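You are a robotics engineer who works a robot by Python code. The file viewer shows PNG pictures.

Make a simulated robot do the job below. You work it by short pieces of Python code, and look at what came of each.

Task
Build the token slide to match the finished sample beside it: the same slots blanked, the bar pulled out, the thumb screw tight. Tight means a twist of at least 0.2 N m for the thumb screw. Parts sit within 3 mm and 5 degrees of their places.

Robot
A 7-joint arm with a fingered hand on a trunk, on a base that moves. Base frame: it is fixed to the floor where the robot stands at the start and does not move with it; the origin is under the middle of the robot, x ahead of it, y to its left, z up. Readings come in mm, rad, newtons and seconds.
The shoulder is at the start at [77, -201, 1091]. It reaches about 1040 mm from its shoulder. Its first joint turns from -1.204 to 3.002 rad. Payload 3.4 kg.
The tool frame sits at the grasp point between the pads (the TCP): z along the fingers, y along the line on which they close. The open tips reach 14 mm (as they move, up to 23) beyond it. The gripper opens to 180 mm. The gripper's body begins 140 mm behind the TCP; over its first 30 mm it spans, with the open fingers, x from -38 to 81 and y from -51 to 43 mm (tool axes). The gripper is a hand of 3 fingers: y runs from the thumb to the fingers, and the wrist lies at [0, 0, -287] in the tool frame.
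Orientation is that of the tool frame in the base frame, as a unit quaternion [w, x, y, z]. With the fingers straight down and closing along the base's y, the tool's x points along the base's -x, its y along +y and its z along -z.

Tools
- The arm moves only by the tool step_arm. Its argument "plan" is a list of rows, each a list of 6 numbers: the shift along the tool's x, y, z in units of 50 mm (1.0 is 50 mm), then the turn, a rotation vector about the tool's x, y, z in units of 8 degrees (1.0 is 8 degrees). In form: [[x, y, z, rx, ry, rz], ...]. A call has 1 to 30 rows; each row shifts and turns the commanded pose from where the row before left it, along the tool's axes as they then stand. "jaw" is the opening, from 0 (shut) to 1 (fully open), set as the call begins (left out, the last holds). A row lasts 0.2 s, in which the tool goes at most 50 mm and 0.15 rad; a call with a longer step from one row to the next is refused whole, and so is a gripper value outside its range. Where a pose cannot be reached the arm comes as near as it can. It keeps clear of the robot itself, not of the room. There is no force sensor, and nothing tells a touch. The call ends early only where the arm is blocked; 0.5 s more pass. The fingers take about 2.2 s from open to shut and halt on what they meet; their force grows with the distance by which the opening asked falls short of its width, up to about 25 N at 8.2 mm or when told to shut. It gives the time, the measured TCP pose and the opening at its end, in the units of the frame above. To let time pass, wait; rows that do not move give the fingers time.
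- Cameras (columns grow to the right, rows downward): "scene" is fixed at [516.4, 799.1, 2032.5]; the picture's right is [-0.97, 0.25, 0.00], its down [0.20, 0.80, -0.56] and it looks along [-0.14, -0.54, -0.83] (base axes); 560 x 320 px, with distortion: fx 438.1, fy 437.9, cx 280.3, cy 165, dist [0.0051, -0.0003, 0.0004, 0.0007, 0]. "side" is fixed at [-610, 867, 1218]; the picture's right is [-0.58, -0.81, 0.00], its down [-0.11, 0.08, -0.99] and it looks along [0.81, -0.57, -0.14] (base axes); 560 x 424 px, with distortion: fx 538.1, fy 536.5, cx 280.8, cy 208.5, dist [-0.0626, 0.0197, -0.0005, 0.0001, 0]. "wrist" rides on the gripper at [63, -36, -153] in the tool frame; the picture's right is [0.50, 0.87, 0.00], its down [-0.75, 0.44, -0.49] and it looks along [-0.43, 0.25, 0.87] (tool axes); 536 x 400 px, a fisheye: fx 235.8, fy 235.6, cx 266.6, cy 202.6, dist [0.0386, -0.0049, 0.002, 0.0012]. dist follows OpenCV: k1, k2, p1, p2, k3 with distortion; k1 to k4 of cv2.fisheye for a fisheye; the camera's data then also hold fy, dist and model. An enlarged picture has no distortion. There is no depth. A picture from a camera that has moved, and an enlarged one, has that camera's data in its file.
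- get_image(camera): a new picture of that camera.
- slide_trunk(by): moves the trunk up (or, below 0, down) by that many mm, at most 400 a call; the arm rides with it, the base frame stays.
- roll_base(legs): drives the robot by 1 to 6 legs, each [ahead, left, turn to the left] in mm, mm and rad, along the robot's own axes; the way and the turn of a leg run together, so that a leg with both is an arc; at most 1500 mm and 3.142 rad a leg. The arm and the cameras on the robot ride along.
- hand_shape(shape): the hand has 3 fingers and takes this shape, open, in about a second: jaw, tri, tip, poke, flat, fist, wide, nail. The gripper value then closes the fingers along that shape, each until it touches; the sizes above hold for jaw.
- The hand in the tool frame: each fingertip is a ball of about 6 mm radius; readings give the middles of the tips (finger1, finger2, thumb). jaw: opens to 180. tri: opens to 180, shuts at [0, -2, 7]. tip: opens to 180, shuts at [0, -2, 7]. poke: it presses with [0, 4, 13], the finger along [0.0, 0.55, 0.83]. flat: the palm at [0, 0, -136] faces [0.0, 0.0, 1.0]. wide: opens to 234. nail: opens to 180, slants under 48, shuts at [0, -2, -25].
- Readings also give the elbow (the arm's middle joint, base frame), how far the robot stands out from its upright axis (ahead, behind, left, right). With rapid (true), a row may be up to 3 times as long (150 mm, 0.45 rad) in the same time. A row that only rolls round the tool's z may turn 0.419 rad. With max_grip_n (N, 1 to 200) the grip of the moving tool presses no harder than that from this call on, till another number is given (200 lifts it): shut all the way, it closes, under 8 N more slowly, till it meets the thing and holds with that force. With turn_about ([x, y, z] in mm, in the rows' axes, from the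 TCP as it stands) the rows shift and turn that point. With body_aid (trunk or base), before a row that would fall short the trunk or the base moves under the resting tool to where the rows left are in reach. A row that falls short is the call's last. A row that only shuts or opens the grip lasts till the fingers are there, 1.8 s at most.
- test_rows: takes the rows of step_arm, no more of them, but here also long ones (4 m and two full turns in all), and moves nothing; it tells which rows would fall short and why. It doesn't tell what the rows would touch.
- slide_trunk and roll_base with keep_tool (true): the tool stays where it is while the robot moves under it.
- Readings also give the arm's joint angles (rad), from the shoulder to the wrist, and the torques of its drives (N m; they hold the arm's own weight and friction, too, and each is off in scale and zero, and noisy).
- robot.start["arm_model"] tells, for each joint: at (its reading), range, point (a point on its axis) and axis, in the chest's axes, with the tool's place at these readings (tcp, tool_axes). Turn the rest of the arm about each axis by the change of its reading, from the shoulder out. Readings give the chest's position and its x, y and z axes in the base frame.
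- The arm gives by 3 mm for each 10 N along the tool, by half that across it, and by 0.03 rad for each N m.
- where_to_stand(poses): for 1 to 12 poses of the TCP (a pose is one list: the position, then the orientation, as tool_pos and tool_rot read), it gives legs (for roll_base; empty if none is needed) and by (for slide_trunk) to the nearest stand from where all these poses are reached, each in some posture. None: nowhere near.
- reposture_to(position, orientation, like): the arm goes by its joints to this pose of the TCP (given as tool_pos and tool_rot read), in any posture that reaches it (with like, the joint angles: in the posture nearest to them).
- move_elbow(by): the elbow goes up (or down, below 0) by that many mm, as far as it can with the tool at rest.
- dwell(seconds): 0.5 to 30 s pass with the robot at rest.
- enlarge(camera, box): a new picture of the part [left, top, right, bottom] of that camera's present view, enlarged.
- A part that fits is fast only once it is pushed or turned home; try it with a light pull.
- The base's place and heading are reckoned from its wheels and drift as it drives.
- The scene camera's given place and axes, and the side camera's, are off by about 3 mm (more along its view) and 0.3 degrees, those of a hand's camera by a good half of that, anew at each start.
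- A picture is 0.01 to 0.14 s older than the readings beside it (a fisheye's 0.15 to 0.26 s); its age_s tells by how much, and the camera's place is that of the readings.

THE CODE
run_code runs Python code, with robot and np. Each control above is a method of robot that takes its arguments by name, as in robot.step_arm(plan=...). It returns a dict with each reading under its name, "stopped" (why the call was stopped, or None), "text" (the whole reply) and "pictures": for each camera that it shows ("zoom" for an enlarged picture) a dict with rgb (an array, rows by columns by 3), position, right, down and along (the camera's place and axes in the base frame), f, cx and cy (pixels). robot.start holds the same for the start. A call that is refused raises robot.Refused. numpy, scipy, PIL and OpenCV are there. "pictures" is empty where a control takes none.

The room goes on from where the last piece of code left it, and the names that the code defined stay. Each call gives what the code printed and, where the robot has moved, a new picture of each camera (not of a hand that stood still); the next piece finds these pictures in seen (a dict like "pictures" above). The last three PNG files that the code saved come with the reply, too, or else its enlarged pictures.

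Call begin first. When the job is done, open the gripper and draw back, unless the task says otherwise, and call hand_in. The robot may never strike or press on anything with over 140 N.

Request:
begin()

```text
The code runs in /workdir/runs/start0.
t: 0.0
tool_pos: [385.6, -221.1, 1114.3]
tool_rot: [-0.001, 0.0, 1.0, 0.001]
gripper_width: 179.9
shape: jaw
fingertips: [[83.0, 48.5, 7.3], [-82.7, 48.2, 6.8], [-0.2, -95.9, 6.3]]
joint angles: [0.269, 2.524, 0.284, 1.97, -0.567, 1.471, 2.026]
joint torques: [6.74, 7.88, 4.79, -6.46, 0.89, 0.0, -0.04]
elbow: [82.4, -417.4, 1409.0]
trunk travel left (down, up): [-200.0, 342.0]
robot x, y, heading: [1.6, -2.9, 0.0]
stands out: [477.0, 256.0, 240.0, 506.0]
chest position: [60.2, -4.8, 1093.5]
chest axes: [[0.9811, 0.0008, -0.1935], [0.0, 1.0, 0.0043], [0.1935, -0.0042, 0.9811]]
at 0 s; pictures: scene, wrist, side
```

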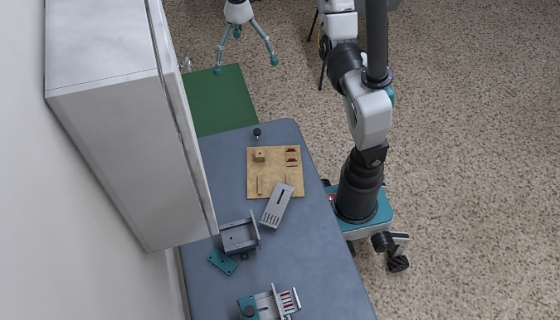

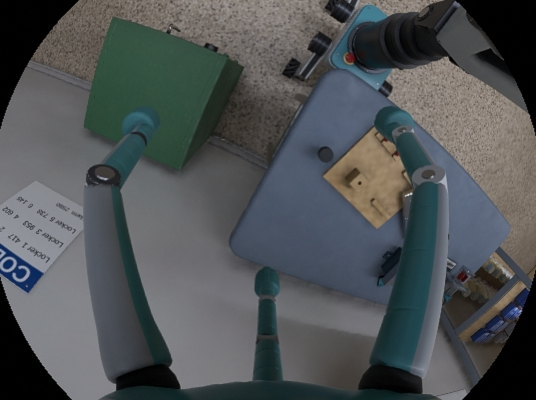

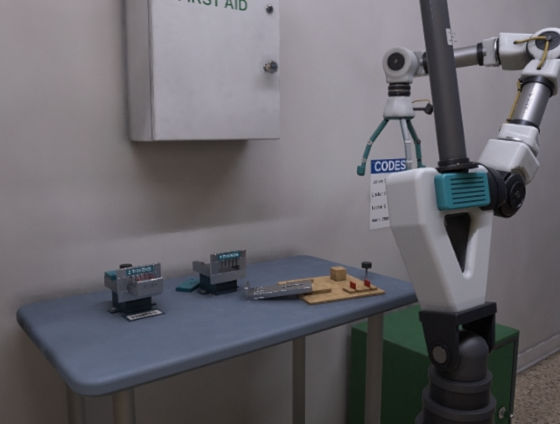

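```python
from PIL import Image
import cv2
print(robot.start.keys())
print(robot.start['arm_model'])
def save(p,name): Image.fromarray(p['rgb']).save(name)
r=robot.enlarge(camera='scene',box=[200,120,320,240]); z1=r['pictures']['zoom']; save(z1,'a.png'); print({k:v for k,v in z1.items() if k!='rgb'}, z1['rgb'].shape)
r=robot.enlarge(camera='scene',box=[195,200,315,320]); z2=r['pictures']['zoom']; save(z2,'b.png')
r=robot.enlarge(camera='side',box=[90,235,270,335]); z3=r['pictures']['zoom']; save(z3,'c.png')
print(r['text'])
```

```text
dict_keys(['stopped', 'text', 't', 'tool_pos', 'tool_rot', 'gripper_width', 'shape', 'fingertips', 'joint angles', 'joint torques', 'elbow', 'trunk travel left (down, up)', 'robot x, y, heading', 'stands out', 'chest position', 'chest axes', 'pictures', 'arm_model'])
{'at': [0.26948, 2.52357, 0.28466, 1.97117, -0.5681, 1.47149, 2.02545], 'range': [[-1.15192, 2.96706], [-0.40143, 2.56563], [-2.56563, 2.56563], [0.03491, 2.51327], [-2.86234, 2.86234], [-2.00713, 2.00713], [-3.00197, 3.00197]], 'point': [[17.0, -121.4, 0.7], [16.9, -196.3, 1.0], [-8.4, -262.8, 91.9], [-39.2, -410.6, 317.3], [67.2, -375.1, 354.2], [255.3, -210.1, 366.0], [266.1, -210.5, 312.0]], 'axis': [[-0.0008, -1.0, 0.0042], [-0.9632, -0.0003, -0.2687], [-0.2195, -0.576, 0.7874], [-0.4193, 0.7844, 0.457], [0.8968, 0.4363, 0.074], [-0.4295, 0.8984, -0.0917], [0.1948, -0.0069, -0.9808]], 'slides': [False, False, False, False, False, False, False], 'tcp': [311.3, -212.1, 84.3], 'tool_axes': [[-0.9808, 0.0001, -0.1948], [0.0014, 1.0, -0.0068], [0.1948, -0.0069, -0.9808]]}
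{'position': array([ 516.4,  799.1, 2032.5]), 'right': array([-0.9695,  0.2451,  0.    ]), 'down': array([ 0.2033,  0.8041, -0.5586]), 'along': array([-0.1369, -0.5416, -0.8294]), 'f': 1161.0, 'cx': 333.8, 'cy': 119.2, 'age_s': 0.043} (318, 560, 3)
3.07 times; it has an f, cx and cy of its own
at 0 s; pictures: a.png, b.png, c.png
```

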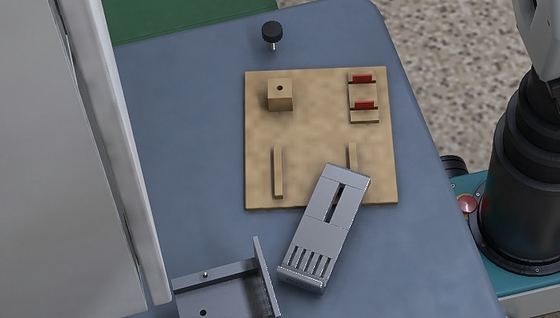

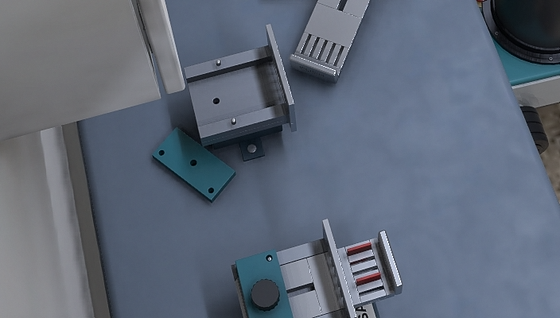

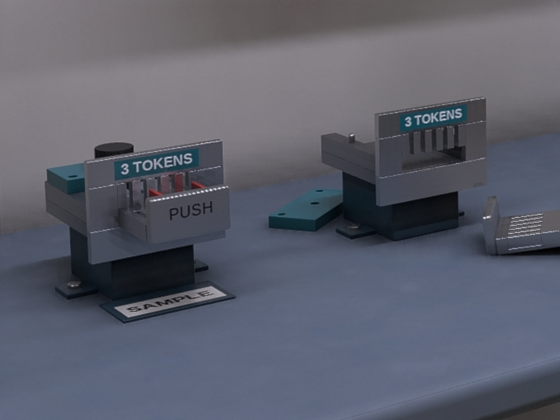

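```python
def zoom(cam,box,name=None,scale=2):
    r=robot.enlarge(camera=cam,box=box); z=r['pictures']['zoom']
    if name:
        im=Image.fromarray(z['rgb']); im=im.resize((int(im.width*scale),int(im.height*scale)),Image.LANCZOS); im.save(name)
    return z
zs1=zoom('scene',[225,272,315,320],'a.png')
zs2=zoom('scene',[200,205,290,280],'b.png')
zs3=zoom('scene',[235,165,325,230],'c.png')
for z in (zs1,zs2,zs3): print({k:v for k,v in z.items() if k!='rgb'}, z['rgb'].shape)
```

```text
{'position': array([ 516.4,  799.1, 2032.5]), 'right': array([-0.9695,  0.2451,  0.    ]), 'down': array([ 0.2033,  0.8041, -0.5586]), 'along': array([-0.1369, -0.5416, -0.8294]), 'f': 2727.1, 'cx': 344.2, 'cy': -656.3, 'age_s': 0.043} (318, 560, 3)
{'position': array([ 516.4,  799.1, 2032.5]), 'right': array([-0.9695,  0.2451,  0.    ]), 'down': array([ 0.2033,  0.8041, -0.5586]), 'along': array([-0.1369, -0.5416, -0.8294]), 'f': 1859.7, 'cx': 429.8, 'cy': -170.1, 'age_s': 0.043} (318, 560, 3)
{'position': array([ 516.4,  799.1, 2032.5]), 'right': array([-0.9695,  0.2451,  0.    ]), 'down': array([ 0.2033,  0.8041, -0.5586]), 'along': array([-0.1369, -0.5416, -0.8294]), 'f': 2144.3, 'cx': 281.3, 'cy': -0.1, 'age_s': 0.043} (318, 560, 3)
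at 0 s; pictures: a.png, b.png, c.png
```

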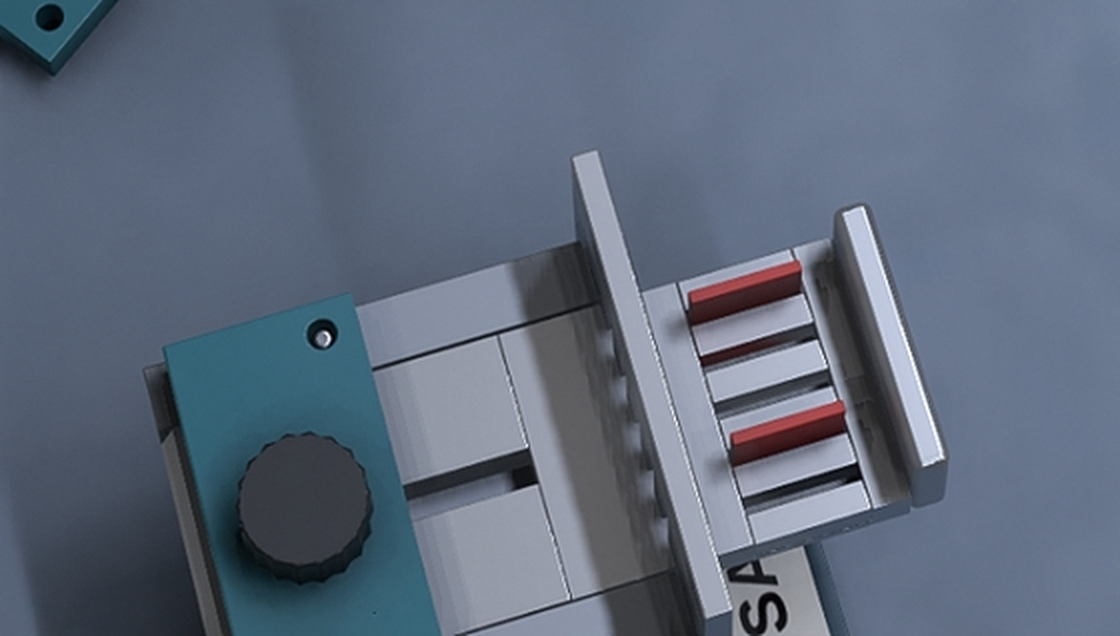

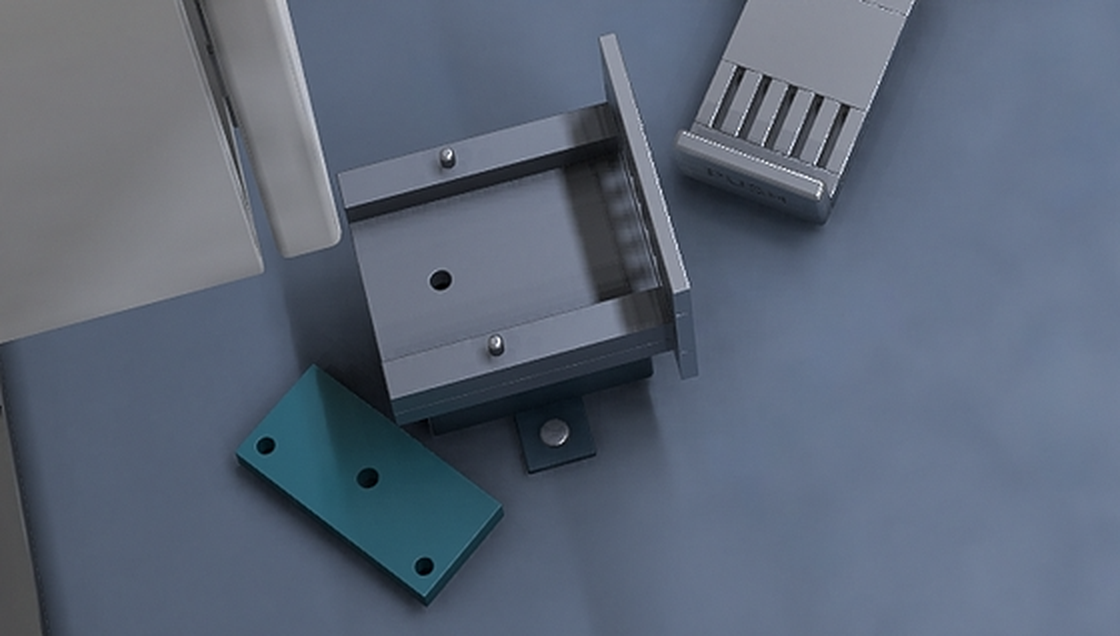

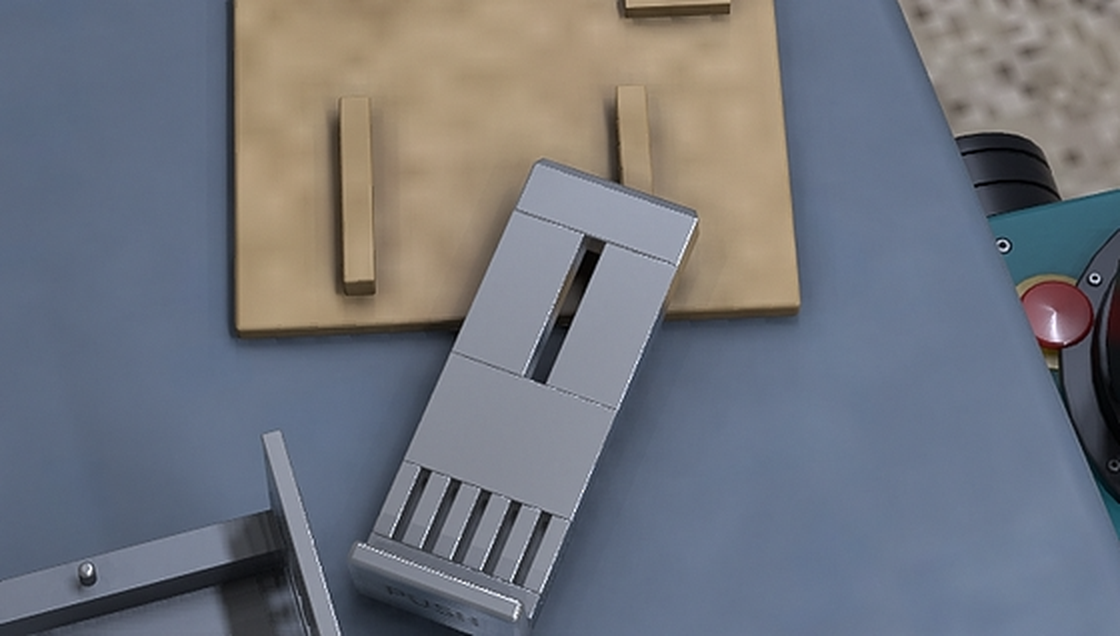

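```python
zd1=zoom('side',[90,255,180,325],'a.png')
zd2=zoom('side',[170,240,260,305],'b.png')
zd3=zoom('side',[240,250,400,320],'c.png')
for z in (zd1,zd2,zd3): print({k:v for k,v in z.items() if k!='rgb'}, z['rgb'].shape)
```

```text
{'position': array([-610.,  867., 1218.]), 'right': array([-0.5796, -0.8149,  0.    ]), 'down': array([-0.1134,  0.0806, -0.9903]), 'along': array([ 0.807 , -0.5739, -0.1391]), 'f': 3166.2, 'cx': 1144.8, 'cy': -275.3, 'age_s': 0.02} (420, 560, 3)
{'position': array([-610.,  867., 1218.]), 'right': array([-0.5796, -0.8149,  0.    ]), 'down': array([-0.1134,  0.0806, -0.9903]), 'along': array([ 0.807 , -0.5739, -0.1391]), 'f': 3326.8, 'cx': 688.5, 'cy': -188.5, 'age_s': 0.02} (420, 560, 3)
{'position': array([-610.,  867., 1218.]), 'right': array([-0.5796, -0.8149,  0.    ]), 'down': array([-0.1134,  0.0806, -0.9903]), 'along': array([ 0.807 , -0.5739, -0.1391]), 'f': 1873.3, 'cx': 142.4, 'cy': -58.5, 'age_s': 0.02} (420, 560, 3)
at 0 s; pictures: a.png, b.png, c.png
```

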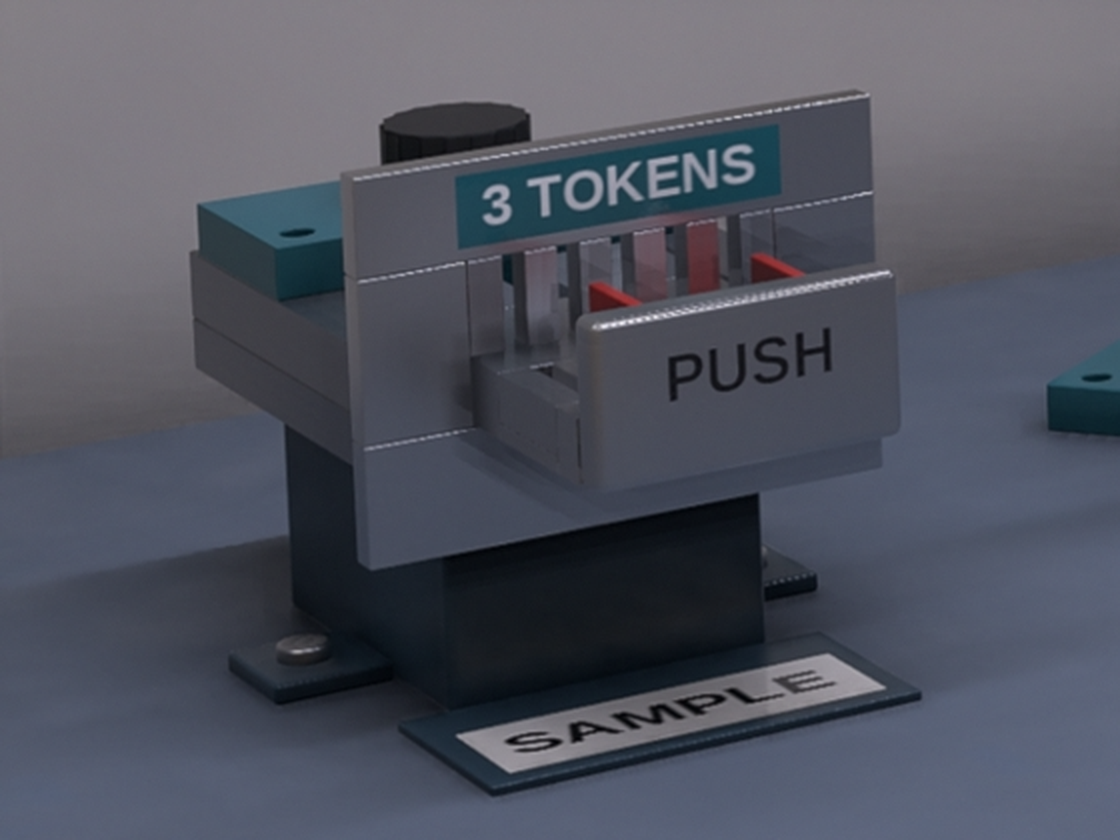

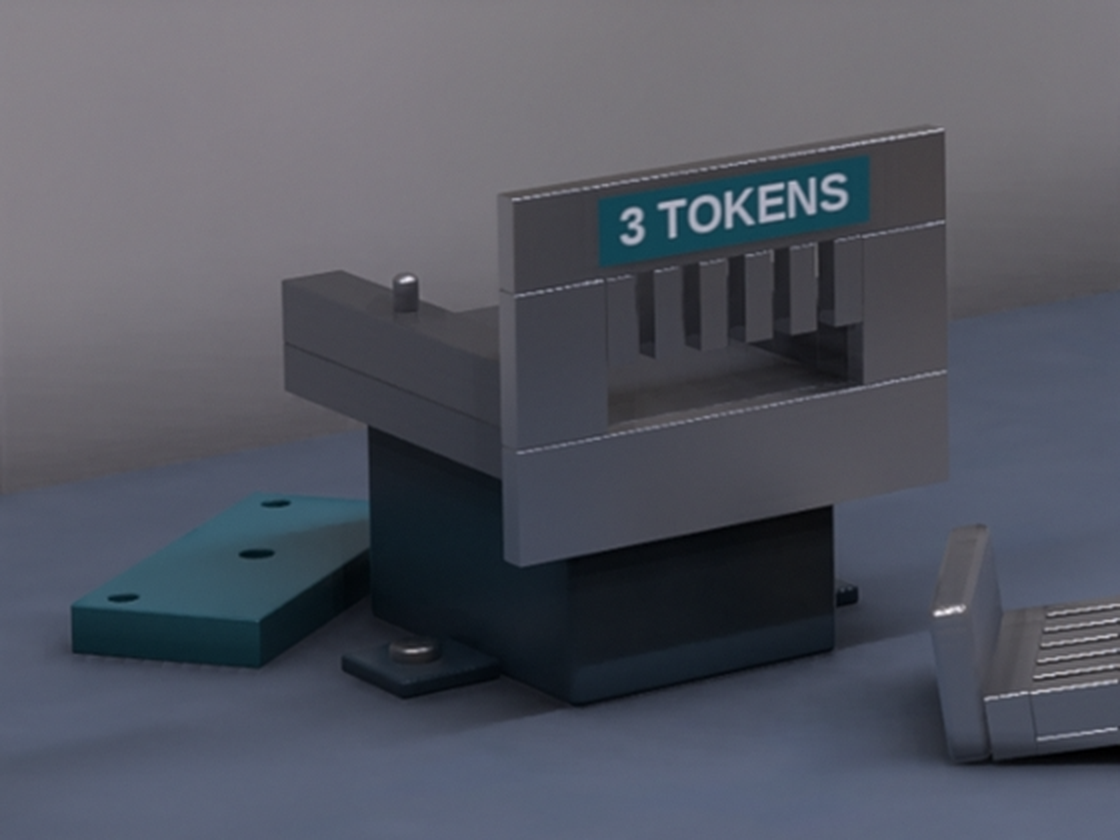

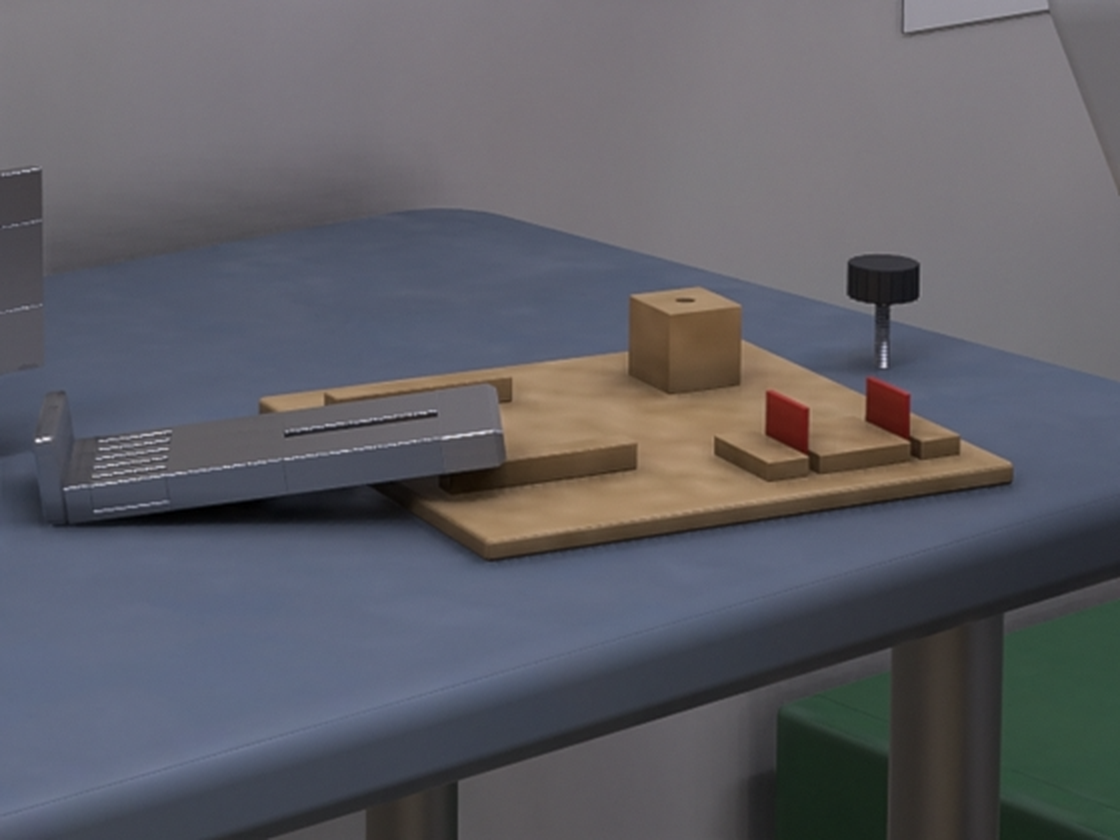

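```python
def ray(p,u,v):
    f=p['f']; x=(u-p['cx'])/f; y=(v-p['cy'])/p.get('fy',f)
    if 'dist' in p:
        K=np.array([[f,0,p['cx']],[0,p.get('fy',f),p['cy']],[0,0,1.]])
        pt=np.array([[[u,v]]],float)
        if 'fish' in str(p.get('model')): x,y=cv2.fisheye.undistortPoints(pt,K,np.array(p['dist'],float))[0,0]
        else: x,y=cv2.undistortPoints(pt,K,np.array(p['dist'],float))[0,0]
    d=np.array(p['along'])+x*np.array(p['right'])+y*np.array(p['down'])
    return np.array(p['position'],float), d/np.linalg.norm(d)
def S(u,v,s=2): return ((u+.5)/s-.5,(v+.5)/s-.5)
def tri(*obs):
    A=np.zeros((3,3));b=np.zeros(3);R=[]
    for p,uv in obs:
        o,d=ray(p,*uv); M=np.eye(3)-np.outer(d,d); A+=M; b+=M@o; R.append((o,M))
    X=np.linalg.solve(A,b)
    return X.round(1),[round(float(np.linalg.norm(M@(X-o))),1) for o,M in R]
def onz(p,uv,z):
    o,d=ray(p,*uv); return (o+d*(z-o[2])/d[2]).round(1)
print({k:v for k,v in robot.start['pictures']['wrist'].items() if k!='rgb'})
print('body pin +y',tri((zs2,S(496,340)),(zd2,S(405,276))))
print('body face top +y front',tri((zs2,S(690,288)),(zd2,S(513,197))))
print('body face top -y front',tri((zs2,S(615,34)),(zd2,S(944,128))))
print('body face bottom +y front',tri((zs2,S(697,376)),(zd2,S(520,565))))
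print('rail top rear +y',tri((zs2,S(391,399)),(zd2,S(283,280))))
print('foot bolt',tri((zs2,S(555,431)),(zd2,S(414,648))))
print('plate centre hole',tri((zs2,S(367,478)),(zd2,S(256,553))))
print('plate hole a',tri((zs2,S(424,566)),(zd2,S(123,597))))
print('plate hole b',tri((zs2,S(266,445)),(zd2,S(275,503))))
print('plate corner bottom',tri((zs2,S(427,605)),(zd2,S(73,652))))
print('plate corner top',tri((zs2,S(425,596)),(zd2,S(72,606))))
print('screw top',tri((z1,(272,29)),(zd3,S(883,262))))
print('screw tip',tri((z1,(274,50)),(zd3,S(883,368))))
print('block hole',tri((z1,(280,88)),(zd3,S(685,300))))
print('sample knob',tri((zs1,S(304,500)),(zd1,S(455,118))))
print('sample face top +y front',tri((zs1,S(730,612)),(zd1,S(354,175))))
print('sample face top -y front',tri((zs1,S(596,151)),(zd1,S(869,93))))
```

```text
{'position': array([ 324. , -257.9, 1264.2]), 'right': array([-0.5   ,  0.8661,  0.0019]), 'down': array([0.7547, 0.4346, 0.4916]), 'along': array([ 0.4248,  0.2473, -0.8709]), 'f': 235.8, 'cx': 266.6, 'cy': 202.6, 'fy': 235.6, 'dist': array([ 0.0386, -0.0049,  0.002 ,  0.0012]), 'model': 'fisheye', 'age_s': 0.183}
body pin +y (array([510.7, 298.1, 917.4]), [0.2, 0.2])
body face top +y front (array([447.8, 308.2, 945.8]), [0.2, 0.2])
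body face top -y front (array([451.8, 213.6, 945.9]), [0.2, 0.2])
body face bottom +y front (array([448.1, 308.2, 876.6]), [0.3, 0.3])
rail top rear +y (array([547.1, 306.4, 910.5]), [0.2, 0.2])
foot bolt (array([497.4, 304.4, 848.4]), [0.3, 0.3])
plate centre hole (array([561.4, 306.6, 852.3]), [0.1, 0.1])
plate hole a (array([548.5, 341.1, 852.3]), [0.1, 0.1])
plate hole b (array([592.2, 287.1, 852.5]), [0.1, 0.1])
plate corner bottom (array([550.3, 350.9, 842.6]), [0.1, 0.1])
plate corner top (array([550. , 351.1, 851.8]), [0.1, 0.1])
screw top (array([ 368.9, -101.7,  885.1]), [0.1, 0.1])
screw tip (array([ 368. , -100.8,  844.3]), [1.1, 1.1])
block hole (array([378.7, -12.8, 881.7]), [0.0, 0.0])
sample knob (array([515.3, 482.7, 933.3]), [0.4, 0.4])
sample face top +y front (array([439.4, 526.9, 945. ]), [0.8, 0.8])
sample face top -y front (array([443.1, 432. , 945.2]), [0.6, 0.6])
at 0 s; pictures: none, as the robot has not moved
```

```python
P0=robot.start['pictures']
for n in ('scene','side','wrist'):
    im=Image.fromarray(P0[n]['rgb']); im.resize((im.width*2,im.height*2),Image.LANCZOS).save(n+'.png')
```

```text
at 0 s; pictures: scene.png, side.png, wrist.png
```

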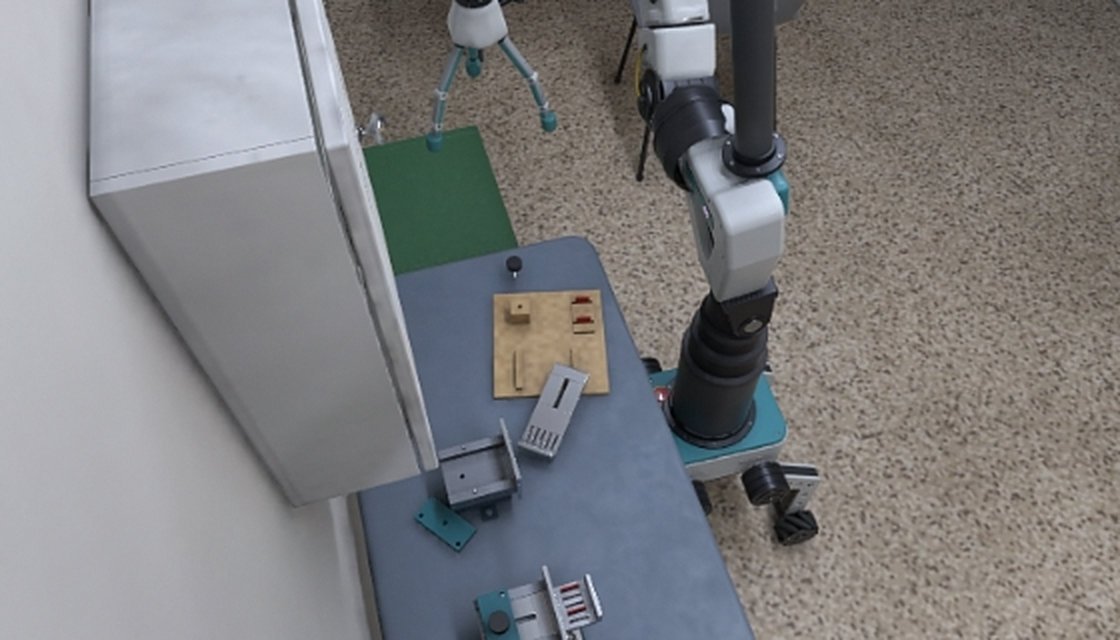

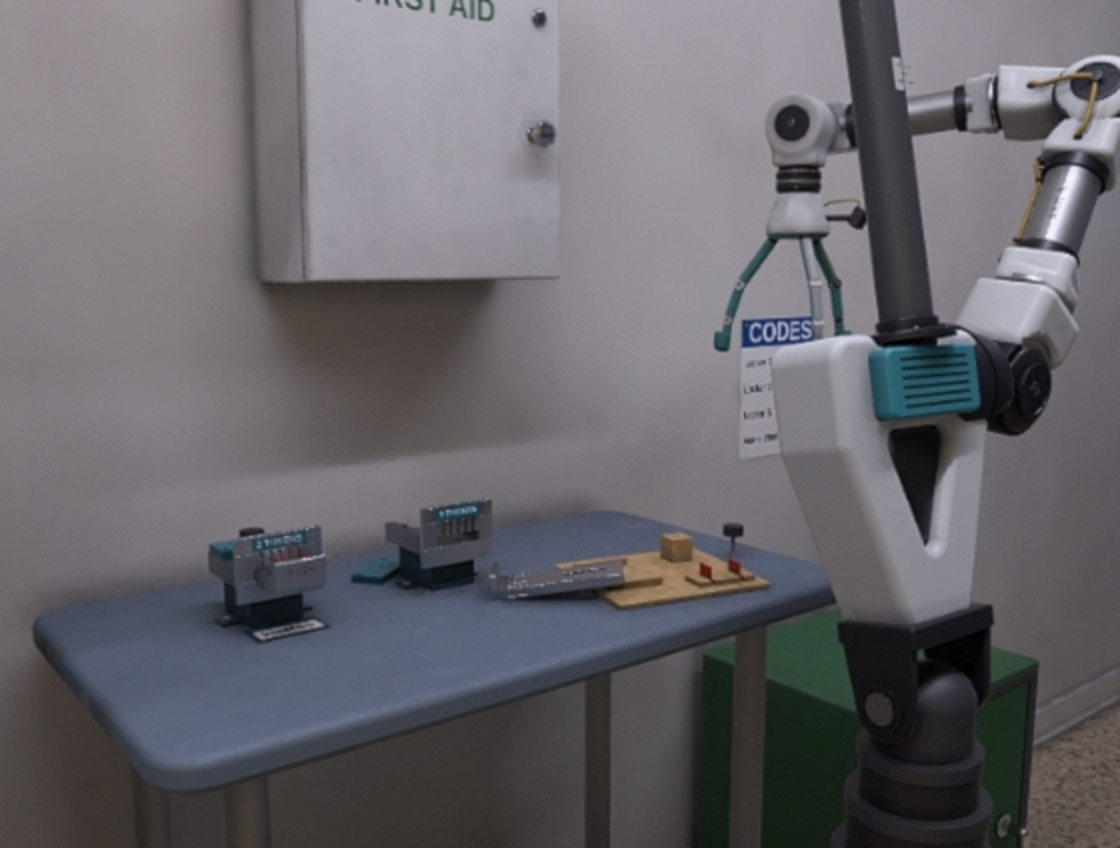

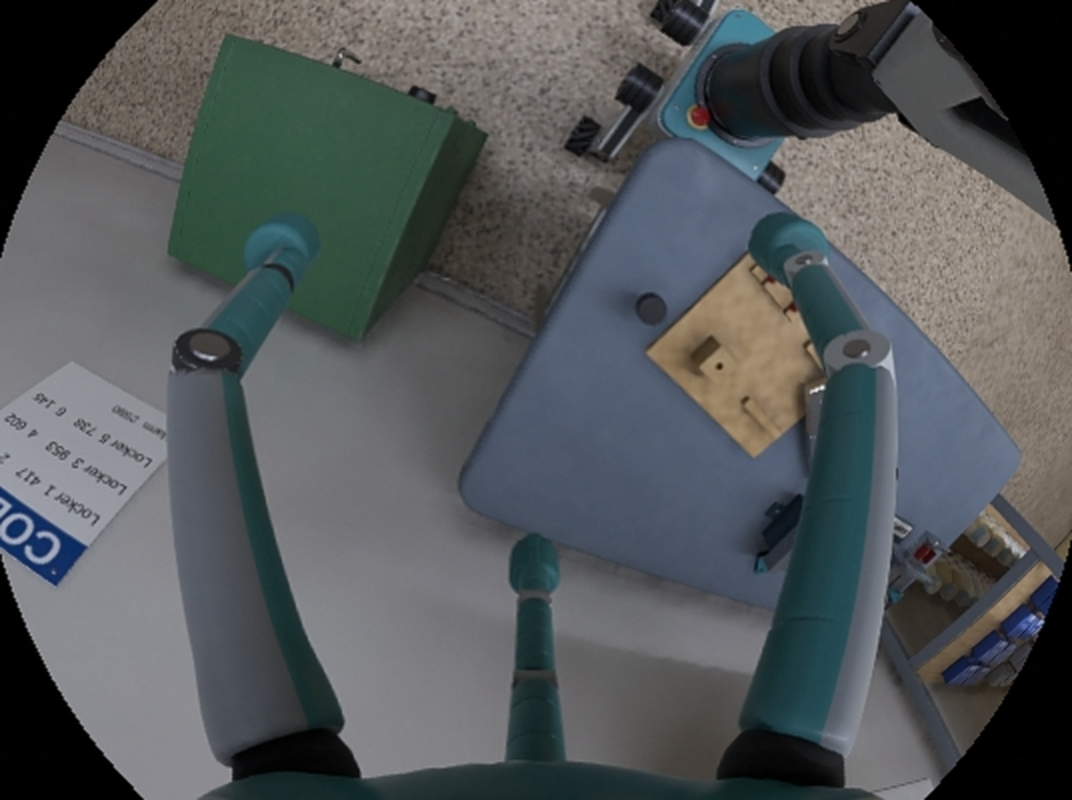

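```python
sc,sd=P0['scene'],P0['side']
print('cab bottom front +y',tri((sc,S(436,468)),(sd,S(309,281))))
print('cab bottom back +y',tri((sc,S(296,505)),(sd,S(262,282))))
print('knob',tri((sc,S(377,127)),(sd,S(543,133))))
o,d=ray(sd,*S(559,277)); 
for X in (540,550,560): print(o+d*(X-o[0])/d[0])
for uv in [(590,240),(640,365),(750,630),(400,275),(360,500),(382,636)]: print('table',onz(sc,S(*uv),842))
# bar corners
print('bar rear top -x',tri((zs3,S(697,217)),(zd3,S(502,431))))
print('bar rear top +x',tri((zs3,S(537,164)),(zd3,S(494,388))))
print('slot rear',tri((zs3,S(595,238)),(zd3,S(437,412))))
print('slot front',tri((zs3,S(535,380)),(zd3,S(286,433))))
print('handle top -x',tri((zs3,S(519,610)),(zd3,S(44,438))))
print('handle top +x',tri((zs3,S(358,548)),(zd3,S(57,393))))
for n,a,b in [('blank1 a',(355,102),(767,391)),('blank1 b',(373,101),(808,405)),('blank2 a',(353,76),(867,379)),('blank2 b',(372,75),(909,391))]:
    print(n,tri((z1,a),(zd3,S(*b))))
```

```text
cab bottom front +y (array([ 547. ,  393. , 1203.2]), [1.1, 1.1])
cab bottom back +y (array([ 690.7,  396.5, 1200.5]), [0.4, 0.4])
knob (array([ 535.1,   81.1, 1387.1]), [1.2, 1.2])
[ 540.           54.12630787 1204.99173606]
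[ 550.           47.05784098 1204.87862072]
[ 560.           39.9893741  1204.76550538]
table [ 223.5 -152.2  842. ]
table [214.1 116.9 842. ]
table [194.2 549.  842. ]
table [ 559.2 -157.   842. ]
table [675.1 237.4 842. ]
table [669.9 437.  842. ]
bar rear top -x (array([304.1, 132.2, 874.9]), [1.0, 1.0])
bar rear top +x (array([348.1, 100.3, 873.9]), [0.9, 0.9])
slot rear (array([337.4, 132. , 873.8]), [0.1, 0.1])
slot front (array([366.9, 172.4, 866.4]), [0.4, 0.4])
handle top -x (array([391.3, 250.5, 872.4]), [0.0, 0.0])
handle top +x (array([433.4, 219.1, 872.6]), [0.2, 0.2])
blank1 a (array([294.2,  24.6, 873.6]), [0.4, 0.4])
blank1 b (array([272.1,  27.7, 873.9]), [0.6, 0.6])
blank2 a (array([286.5, -14.1, 873.2]), [0.3, 0.3])
blank2 b (array([263.1,  -9.8, 874.6]), [0.6, 0.6])
at 0 s; pictures: none, as the robot has not moved
```

```python
from scipy.spatial.transform import Rotation as Rot
np.set_printoptions(suppress=True,precision=3,linewidth=160)
Z6=[0,0,0,0,0,0]
for sh in ['jaw','tri','tip','nail']:
    r=robot.hand_shape(shape=sh)
    print(sh,r['gripper_width'],r['fingertips'])
    for j in [0.5,0.35,0.25,0.15,0.08,0.0]:
        r=robot.step_arm(plan=[Z6],jaw=j)
        print('  ',j,r['gripper_width'],r['fingertips'],r['t'])
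print(r['text']); print(r['pictures'].keys())
```

```text
jaw 179.9 [[83.0, 48.5, 7.3], [-82.7, 48.2, 6.8], [-0.2, -95.9, 6.3]]
   0.5 89.7 [[43.7, 26.0, 7.0], [-44.0, 26.4, 6.4], [-0.6, -51.5, 8.0]] 3.9
   0.35 63.6 [[33.5, 18.8, 6.7], [-32.0, 19.9, 6.3], [-0.2, -38.2, 7.2]] 5.0
   0.25 45.2 [[25.6, 13.9, 6.3], [-25.2, 14.4, 6.1], [-0.2, -28.3, 6.5]] 6.5
   0.15 26.0 [[17.0, 9.5, 7.2], [-17.1, 10.0, 7.0], [-0.5, -19.6, 7.9]] 7.8
   0.08 13.6 [[10.3, 5.5, 6.9], [-11.0, 6.3, 6.3], [0.0, -12.8, 7.2]] 8.8
   0.0 0.0 [[4.5, 3.4, 8.7], [-3.7, 2.7, 6.9], [-0.5, -3.4, 7.2]] 10.1
tri 177.7 [[79.2, 45.9, 7.7], [-82.1, 46.7, 7.5], [-0.7, -89.3, 8.9]]
   0.5 89.3 [[45.1, 24.7, 7.7], [-43.8, 25.9, 6.5], [-0.1, -50.9, 6.8]] 13.3
   0.35 62.0 [[31.9, 18.1, 6.5], [-31.8, 19.4, 7.1], [0.0, -37.9, 7.8]] 14.8
   0.25 44.9 [[24.0, 13.1, 7.6], [-24.6, 14.4, 6.9], [-0.3, -29.3, 7.4]] 15.9
   0.15 26.0 [[16.2, 10.2, 6.8], [-16.1, 10.1, 6.5], [0.1, -18.2, 7.1]] 17.4
   0.08 13.3 [[11.1, 5.6, 7.4], [-11.3, 5.9, 8.1], [0.2, -12.2, 7.2]] 18.4
   0.0 0.0 [[4.0, 2.9, 6.8], [-2.6, 3.4, 8.5], [-0.5, -2.3, 4.9]] 19.8
tip 178.2 [[76.9, 43.8, 9.3], [-79.0, 45.2, 8.8], [-0.9, -94.2, 8.4]]
   0.5 90.0 [[45.3, 25.4, 7.5], [-44.6, 25.9, 7.9], [0.6, -50.3, 6.6]] 22.9
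   0.35 62.3 [[32.5, 19.2, 7.1], [-33.1, 18.1, 7.5], [-0.1, -37.7, 6.6]] 24.2
   0.25 45.0 [[25.3, 13.9, 7.0], [-25.3, 14.1, 7.6], [-0.5, -29.7, 7.0]] 25.6
   0.15 24.7 [[15.0, 9.0, 6.4], [-15.7, 8.9, 7.6], [0.0, -17.9, 8.1]] 26.6
   0.08 15.0 [[12.3, 7.4, 7.2], [-11.5, 7.0, 7.6], [0.8, -14.8, 7.1]] 27.6
   0.0 0.2 [[4.0, 5.0, 7.9], [-3.0, 3.8, 7.1], [-0.1, -1.7, 5.8]] 28.9
nail 177.8 [[79.7, 46.2, 7.8], [-79.2, 46.5, 7.4], [0.6, -90.9, 7.8]]
   0.5 88.6 [[44.3, 26.1, 7.0], [-43.2, 25.6, 6.9], [0.1, -50.8, 6.5]] 31.9
   0.35 63.0 [[33.6, 19.0, -4.0], [-33.4, 19.0, -4.1], [0.3, -37.7, -5.4]] 33.5
   0.25 44.8 [[24.7, 13.7, -25.4], [-23.9, 13.6, -24.5], [0.0, -28.7, -24.9]] 35.1
   0.15 27.1 [[16.1, 8.9, -24.4], [-16.4, 10.7, -24.2], [-0.5, -20.2, -26.1]] 36.6
   0.08 14.3 [[11.1, 7.3, -25.1], [-12.0, 7.5, -25.8], [0.5, -12.5, -24.9]] 37.9
   0.0 0.0 [[4.6, 3.6, -25.9], [-4.5, 3.1, -26.4], [0.7, -3.1, -26.5]] 39.1
t: 39.1
tool_pos: [384.3, -220.3, 1114.0]
tool_rot: [-0.001, 0.0, 1.0, 0.001]
gripper_width: 0.0
shape: nail
fingertips: [[4.6, 3.6, -25.9], [-4.5, 3.1, -26.4], [0.7, -3.1, -26.5]]
joint angles: [0.271, 2.525, 0.286, 1.972, -0.564, 1.473, 2.026]
joint torques: [6.78, 7.85, 4.62, -6.43, 0.91, 0.02, -0.02]
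elbow: [81.9, -413.8, 1409.3]
joints allow a turn about the tool's z of: [0.873, -5.585]
trunk travel left (down, up): [-200.0, 342.0]
robot x, y, heading: [1.6, -2.9, 0.0]
stands out: [460.0, 256.0, 240.0, 505.0]
chest position: [60.2, -4.8, 1093.5]
chest axes: [[0.9811, 0.0008, -0.1935], [0.0, 1.0, 0.0043], [0.1935, -0.0042, 0.9811]]
dict_keys([])
at 39 s; pictures: scene, wrist, side
```

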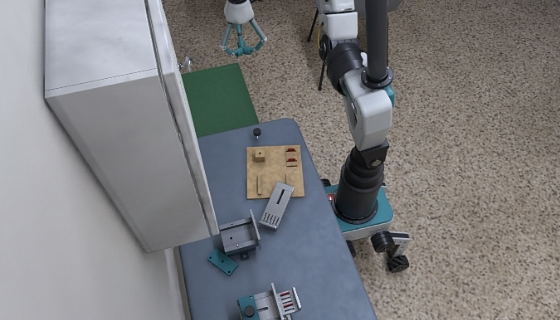

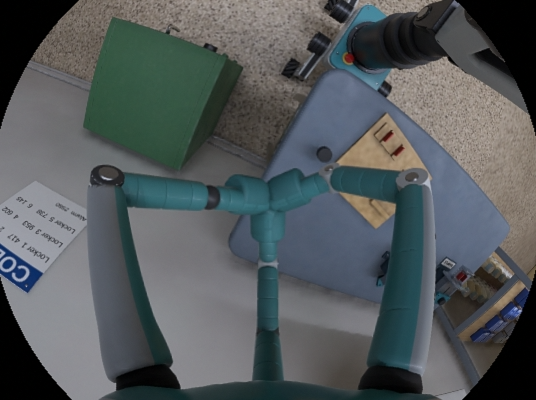

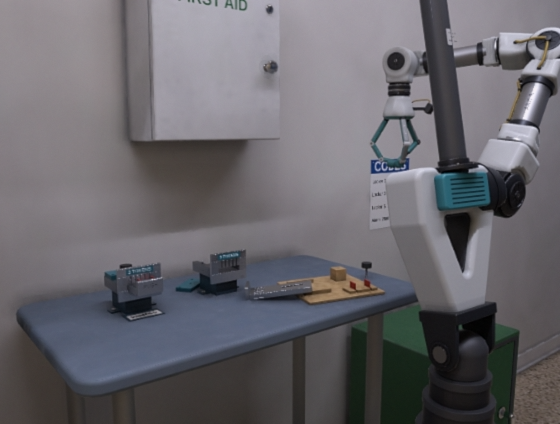

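```python
r=robot.hand_shape(shape='jaw')
r=robot.step_arm(plan=[Z6],jaw=0.14)
r=robot.dwell(seconds=1)
print(r['text'])
za=zoom('side',[360,85,450,185],'a.png')
zb=zoom('scene',[200,0,290,70],'b.png')
zc=zoom('wrist',[190,130,350,260],'c.png')
print({k:v for k,v in zc.items() if k!='rgb'}, zc['rgb'].shape)
```

```text
t: 43.9
tool_pos: [384.3, -220.3, 1114.0]
tool_rot: [-0.001, 0.0, 1.0, 0.001]
gripper_width: 24.8
shape: jaw
fingertips: [[17.3, 8.7, 7.7], [-16.1, 9.6, 6.6], [0.9, -18.5, 5.9]]
joint angles: [0.271, 2.525, 0.286, 1.972, -0.564, 1.473, 2.026]
joint torques: [6.66, 7.76, 4.82, -6.43, 0.91, 0.05, -0.02]
elbow: [81.9, -413.8, 1409.3]
trunk travel left (down, up): [-200.0, 342.0]
robot x, y, heading: [1.6, -2.9, 0.0]
stands out: [460.0, 256.0, 240.0, 505.0]
chest position: [60.2, -4.8, 1093.5]
chest axes: [[0.9811, 0.0008, -0.1935], [0.0, 1.0, 0.0043], [0.1935, -0.0042, 0.9811]]
{'position': array([ 322. , -256.4, 1267. ]), 'right': array([-0.5  ,  0.866,  0.003]), 'down': array([0.755, 0.434, 0.491]), 'along': array([ 0.424,  0.248, -0.871]), 'f': 740.5, 'cx': 255.5, 'cy': 294.5, 'age_s': 0.185} (536, 536, 3)
at 44 s; pictures: scene, wrist, side, a.png, b.png, c.png
```

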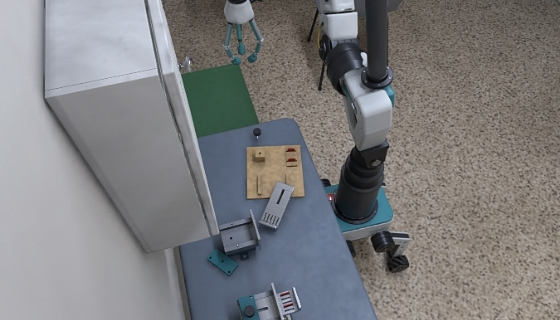

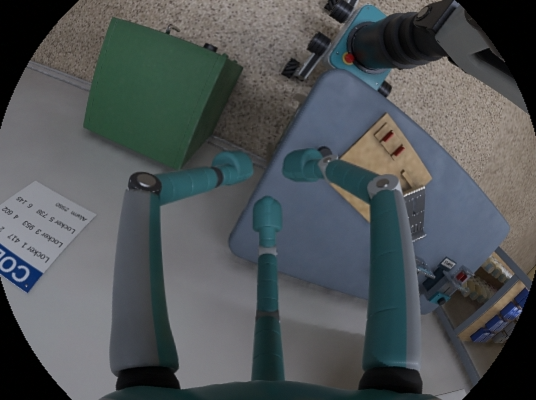

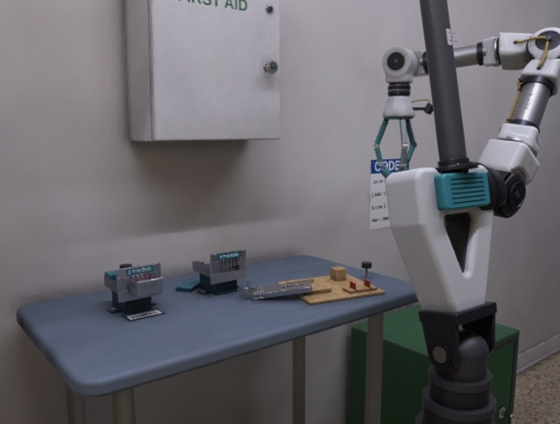

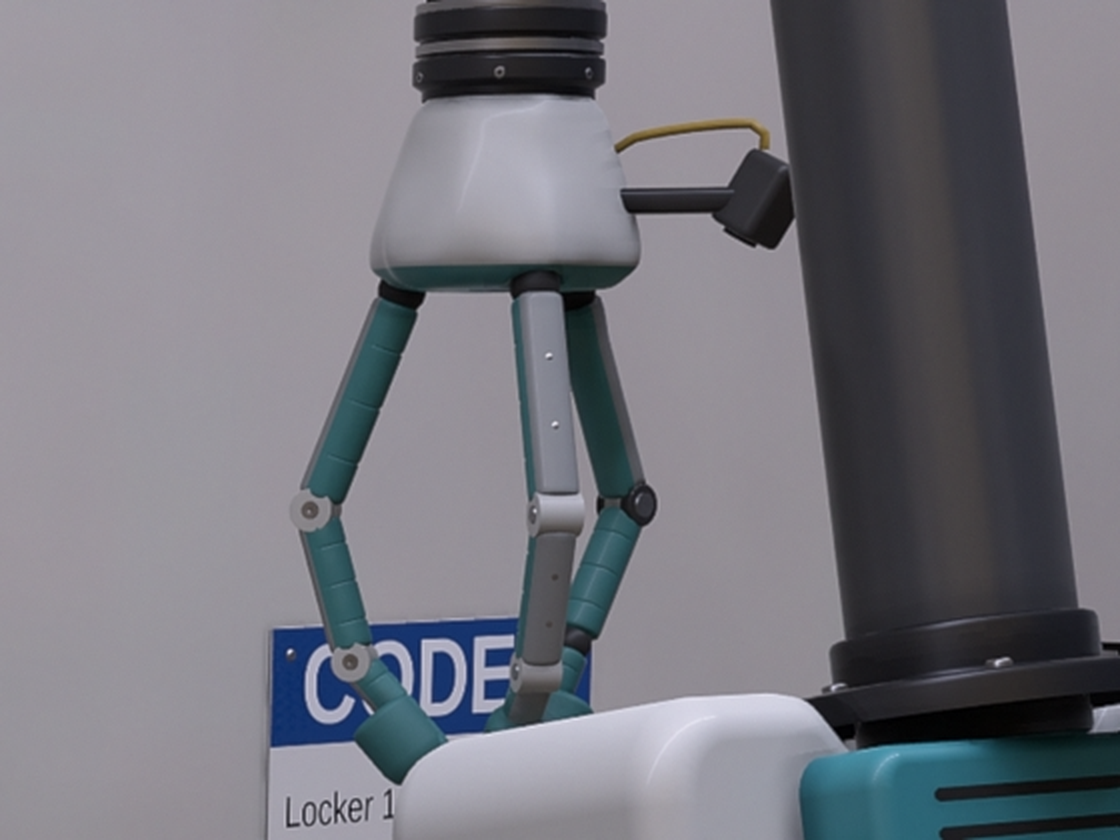

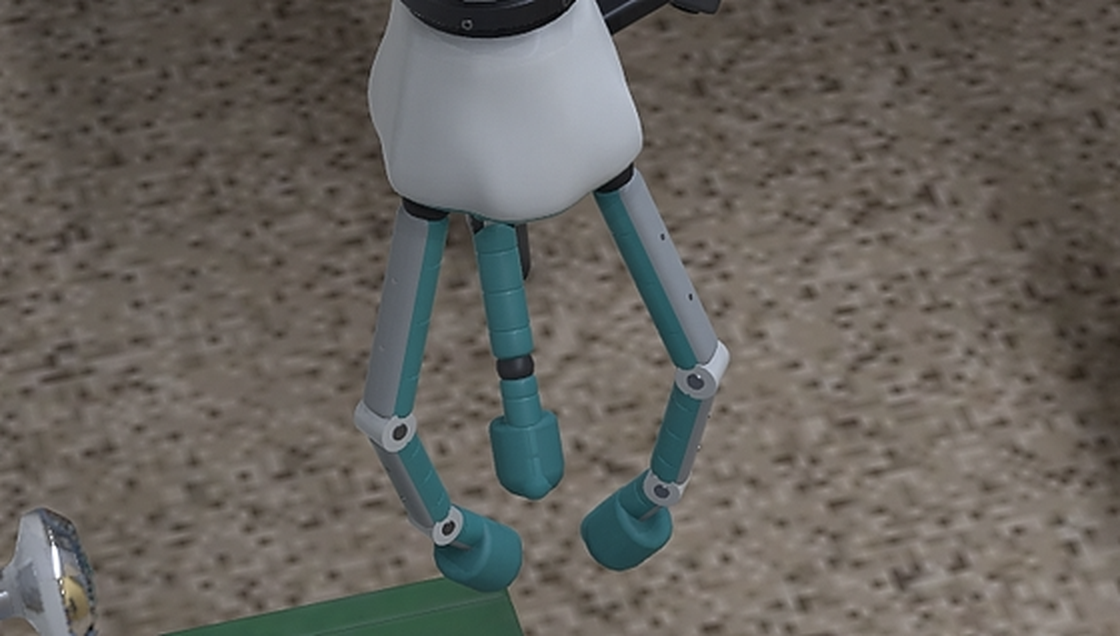

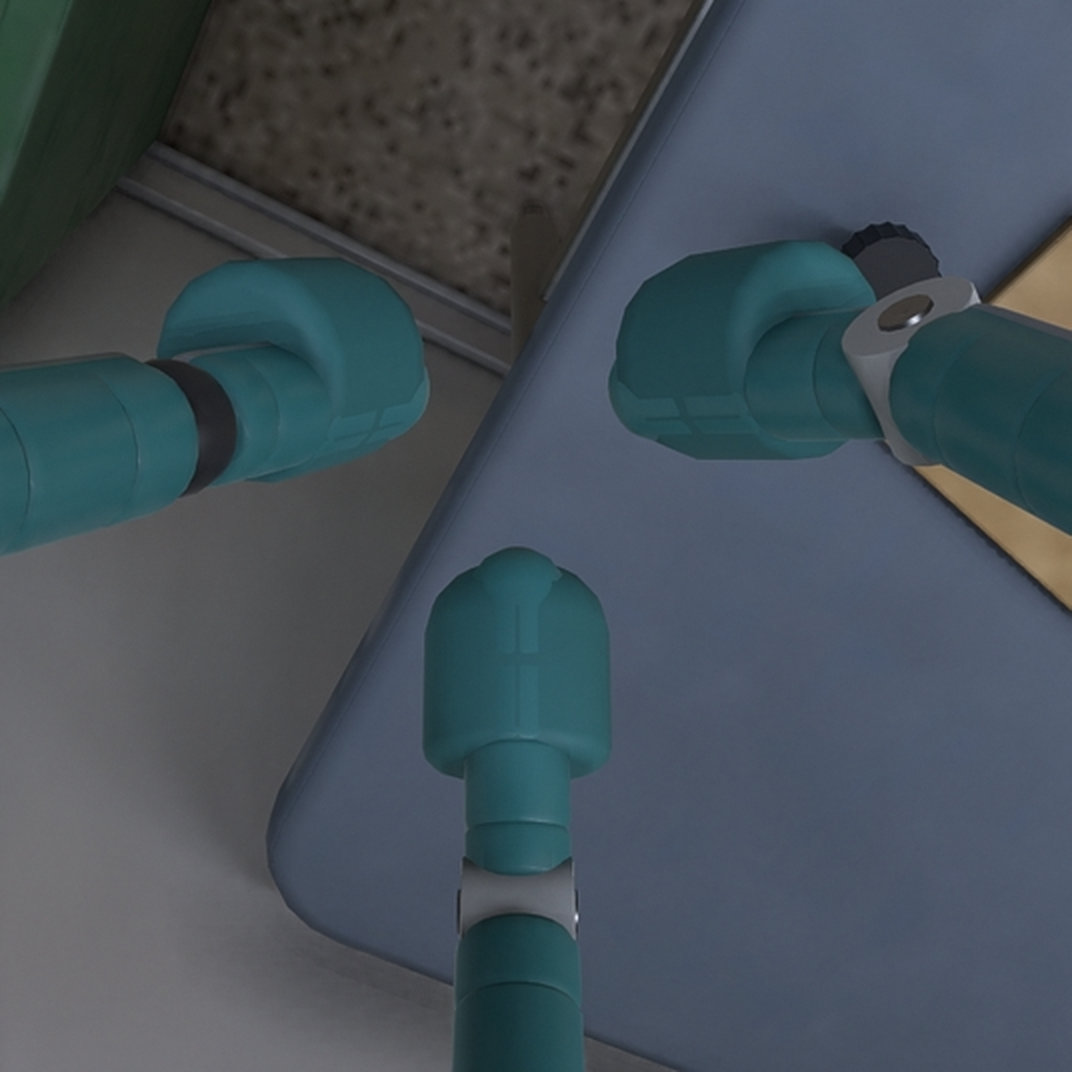

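```python
def q2R(q): return Rot.from_quat([q[1],q[2],q[3],q[0]]).as_matrix()
def R2q(R):
    x,y,z,w=Rot.from_matrix(R).as_quat(); return [float(w),float(x),float(y),float(z)]
def Rz(a): return Rot.from_euler('z',a,degrees=True).as_matrix()
def Rv(ax,a):
    ax=np.array(ax,float); return Rot.from_rotvec(ax/np.linalg.norm(ax)*np.radians(a)).as_matrix()
RD=np.diag([-1.,1,-1])
def ori(yaw=0,lean=0,ldir=180):
    # fingers down, tool y turned by yaw from base +y; wrist leans by 'lean' deg toward heading ldir
    d=np.array([np.cos(np.radians(ldir)),np.sin(np.radians(ldir)),0]); ax=np.cross([0,0,1],d)
    return Rv(ax,lean)@Rz(yaw)@RD
last=r
def pose(r=None):
    r=r or last; return np.array(r['tool_pos'],float), q2R(r['tool_rot'])
def rows_between(p0,R0,p1,R1,step=30,astep=6,nmin=1):
    rv=Rot.from_matrix(R0.T@R1).as_rotvec()
    n=int(max(nmin,np.ceil(np.linalg.norm(p1-p0)/step),np.ceil(np.degrees(np.linalg.norm(rv))/astep)))
    rows=[];R=R0.copy();dR=Rot.from_rotvec(rv/n).as_matrix()
    for i in range(n):
        rows.append([float(v) for v in list(R.T@(p1-p0)/n/50)+list(np.degrees(rv/n)/8)]); R=R@dR
    return rows
p,R=pose()
for tgt,Rt in [((400,200,1000),ori(0)),((527,262,930),ori(0,20)),((527,262,930),ori(-90,20)),((575,315,850),ori(0,30)),((420,480,1000),ori(0))]:
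    rows=rows_between(p,R,np.array(tgt,float),Rt,step=45,astep=8)
    t=robot.test_rows(plan=rows); print(tgt,len(rows),t['text'],'\n')
    print(robot.where_to_stand(poses=[list(tgt)+R2q(Rt)])['text'],'\n---')
```

```text
(400, 200, 1000) 10 would fall short: row 5, 6, 7, 8, 9, 10 (row 5: joint 2 at its end (1 is at the shoulder); short by 27.0 mm and 0.0 rad; another posture of the arm reaches the last pose; with body_aid the robot looks for a place from which the rows are in reach)
fingertips at the last pose, as now bent (base frame): [[383.0, 209.0, 991.0], [416.0, 208.0, 993.0], [400.0, 180.0, 993.0]] 

legs: []
by: 0.0 
---
(527, 262, 930) 12 would fall short: row 5, 6, 7, 8, 9, 10, 11, 12 (row 5: joint 2 at its end (1 is at the shoulder); short by 18.0 mm and 0.017 rad; another posture of the arm reaches the last pose; with body_aid the robot looks for a place from which the rows are in reach)
fingertips at the last pose, as now bent (base frame): [[514.0, 272.0, 916.0], [544.0, 271.0, 929.0], [529.0, 243.0, 923.0]] 

legs: []
by: 0.0 
---
(527, 262, 930) 12 would fall short: row 4, 5, 6, 7, 8, 9, 10, 11, 12 (row 4: joint 2, 7 at its end (1 is at the shoulder); short by 7.0 mm and 0.017 rad; another posture of the arm reaches the last pose; with body_aid the robot looks for a place from which the rows are in reach)
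fingertips at the last pose, as now bent (base frame): [[539.0, 279.0, 926.0], [537.0, 246.0, 926.0], [511.0, 262.0, 917.0]] 

legs: []
by: 0.0 
---
(575, 315, 850) 14 would fall short: row 5, 6, 7, 8, 9, 10, 11, 12, 13, 14 (row 5: joint 2 at its end (1 is at the shoulder); short by 4.0 mm and 0.0 rad; another posture of the arm reaches the last pose; with body_aid the robot looks for a place from which the rows are in reach)
fingertips at the last pose, as now bent (base frame): [[564.0, 324.0, 834.0], [592.0, 323.0, 852.0], [578.0, 295.0, 844.0]] 

legs: [[0.0, 75.0, 0.0]]
by: 0.0 
---
(420, 480, 1000) 16 would fall short: row 5, 6, 7, 8, 9, 10, 11, 12, 13, 14, 15, 16 (row 5: joint 2 at its end (1 is at the shoulder); short by 39.0 mm and 0.0 rad; no clear posture reaches the last pose from here; it does with the base 141.0 mm ahead and 141.0 to the left; it does with the tool turned by [0.524, 0.0, 0.0] rad about the base axes; with body_aid the robot looks for a place from which the rows are in reach)
fingertips at the last pose, as now bent (base frame): [[402.0, 490.0, 991.0], [435.0, 489.0, 992.0], [419.0, 461.0, 992.0]] 

legs: [[0.0, 225.0, 0.0]]
by: 0.0 
---
at 44 s; pictures: scene, wrist, side
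```

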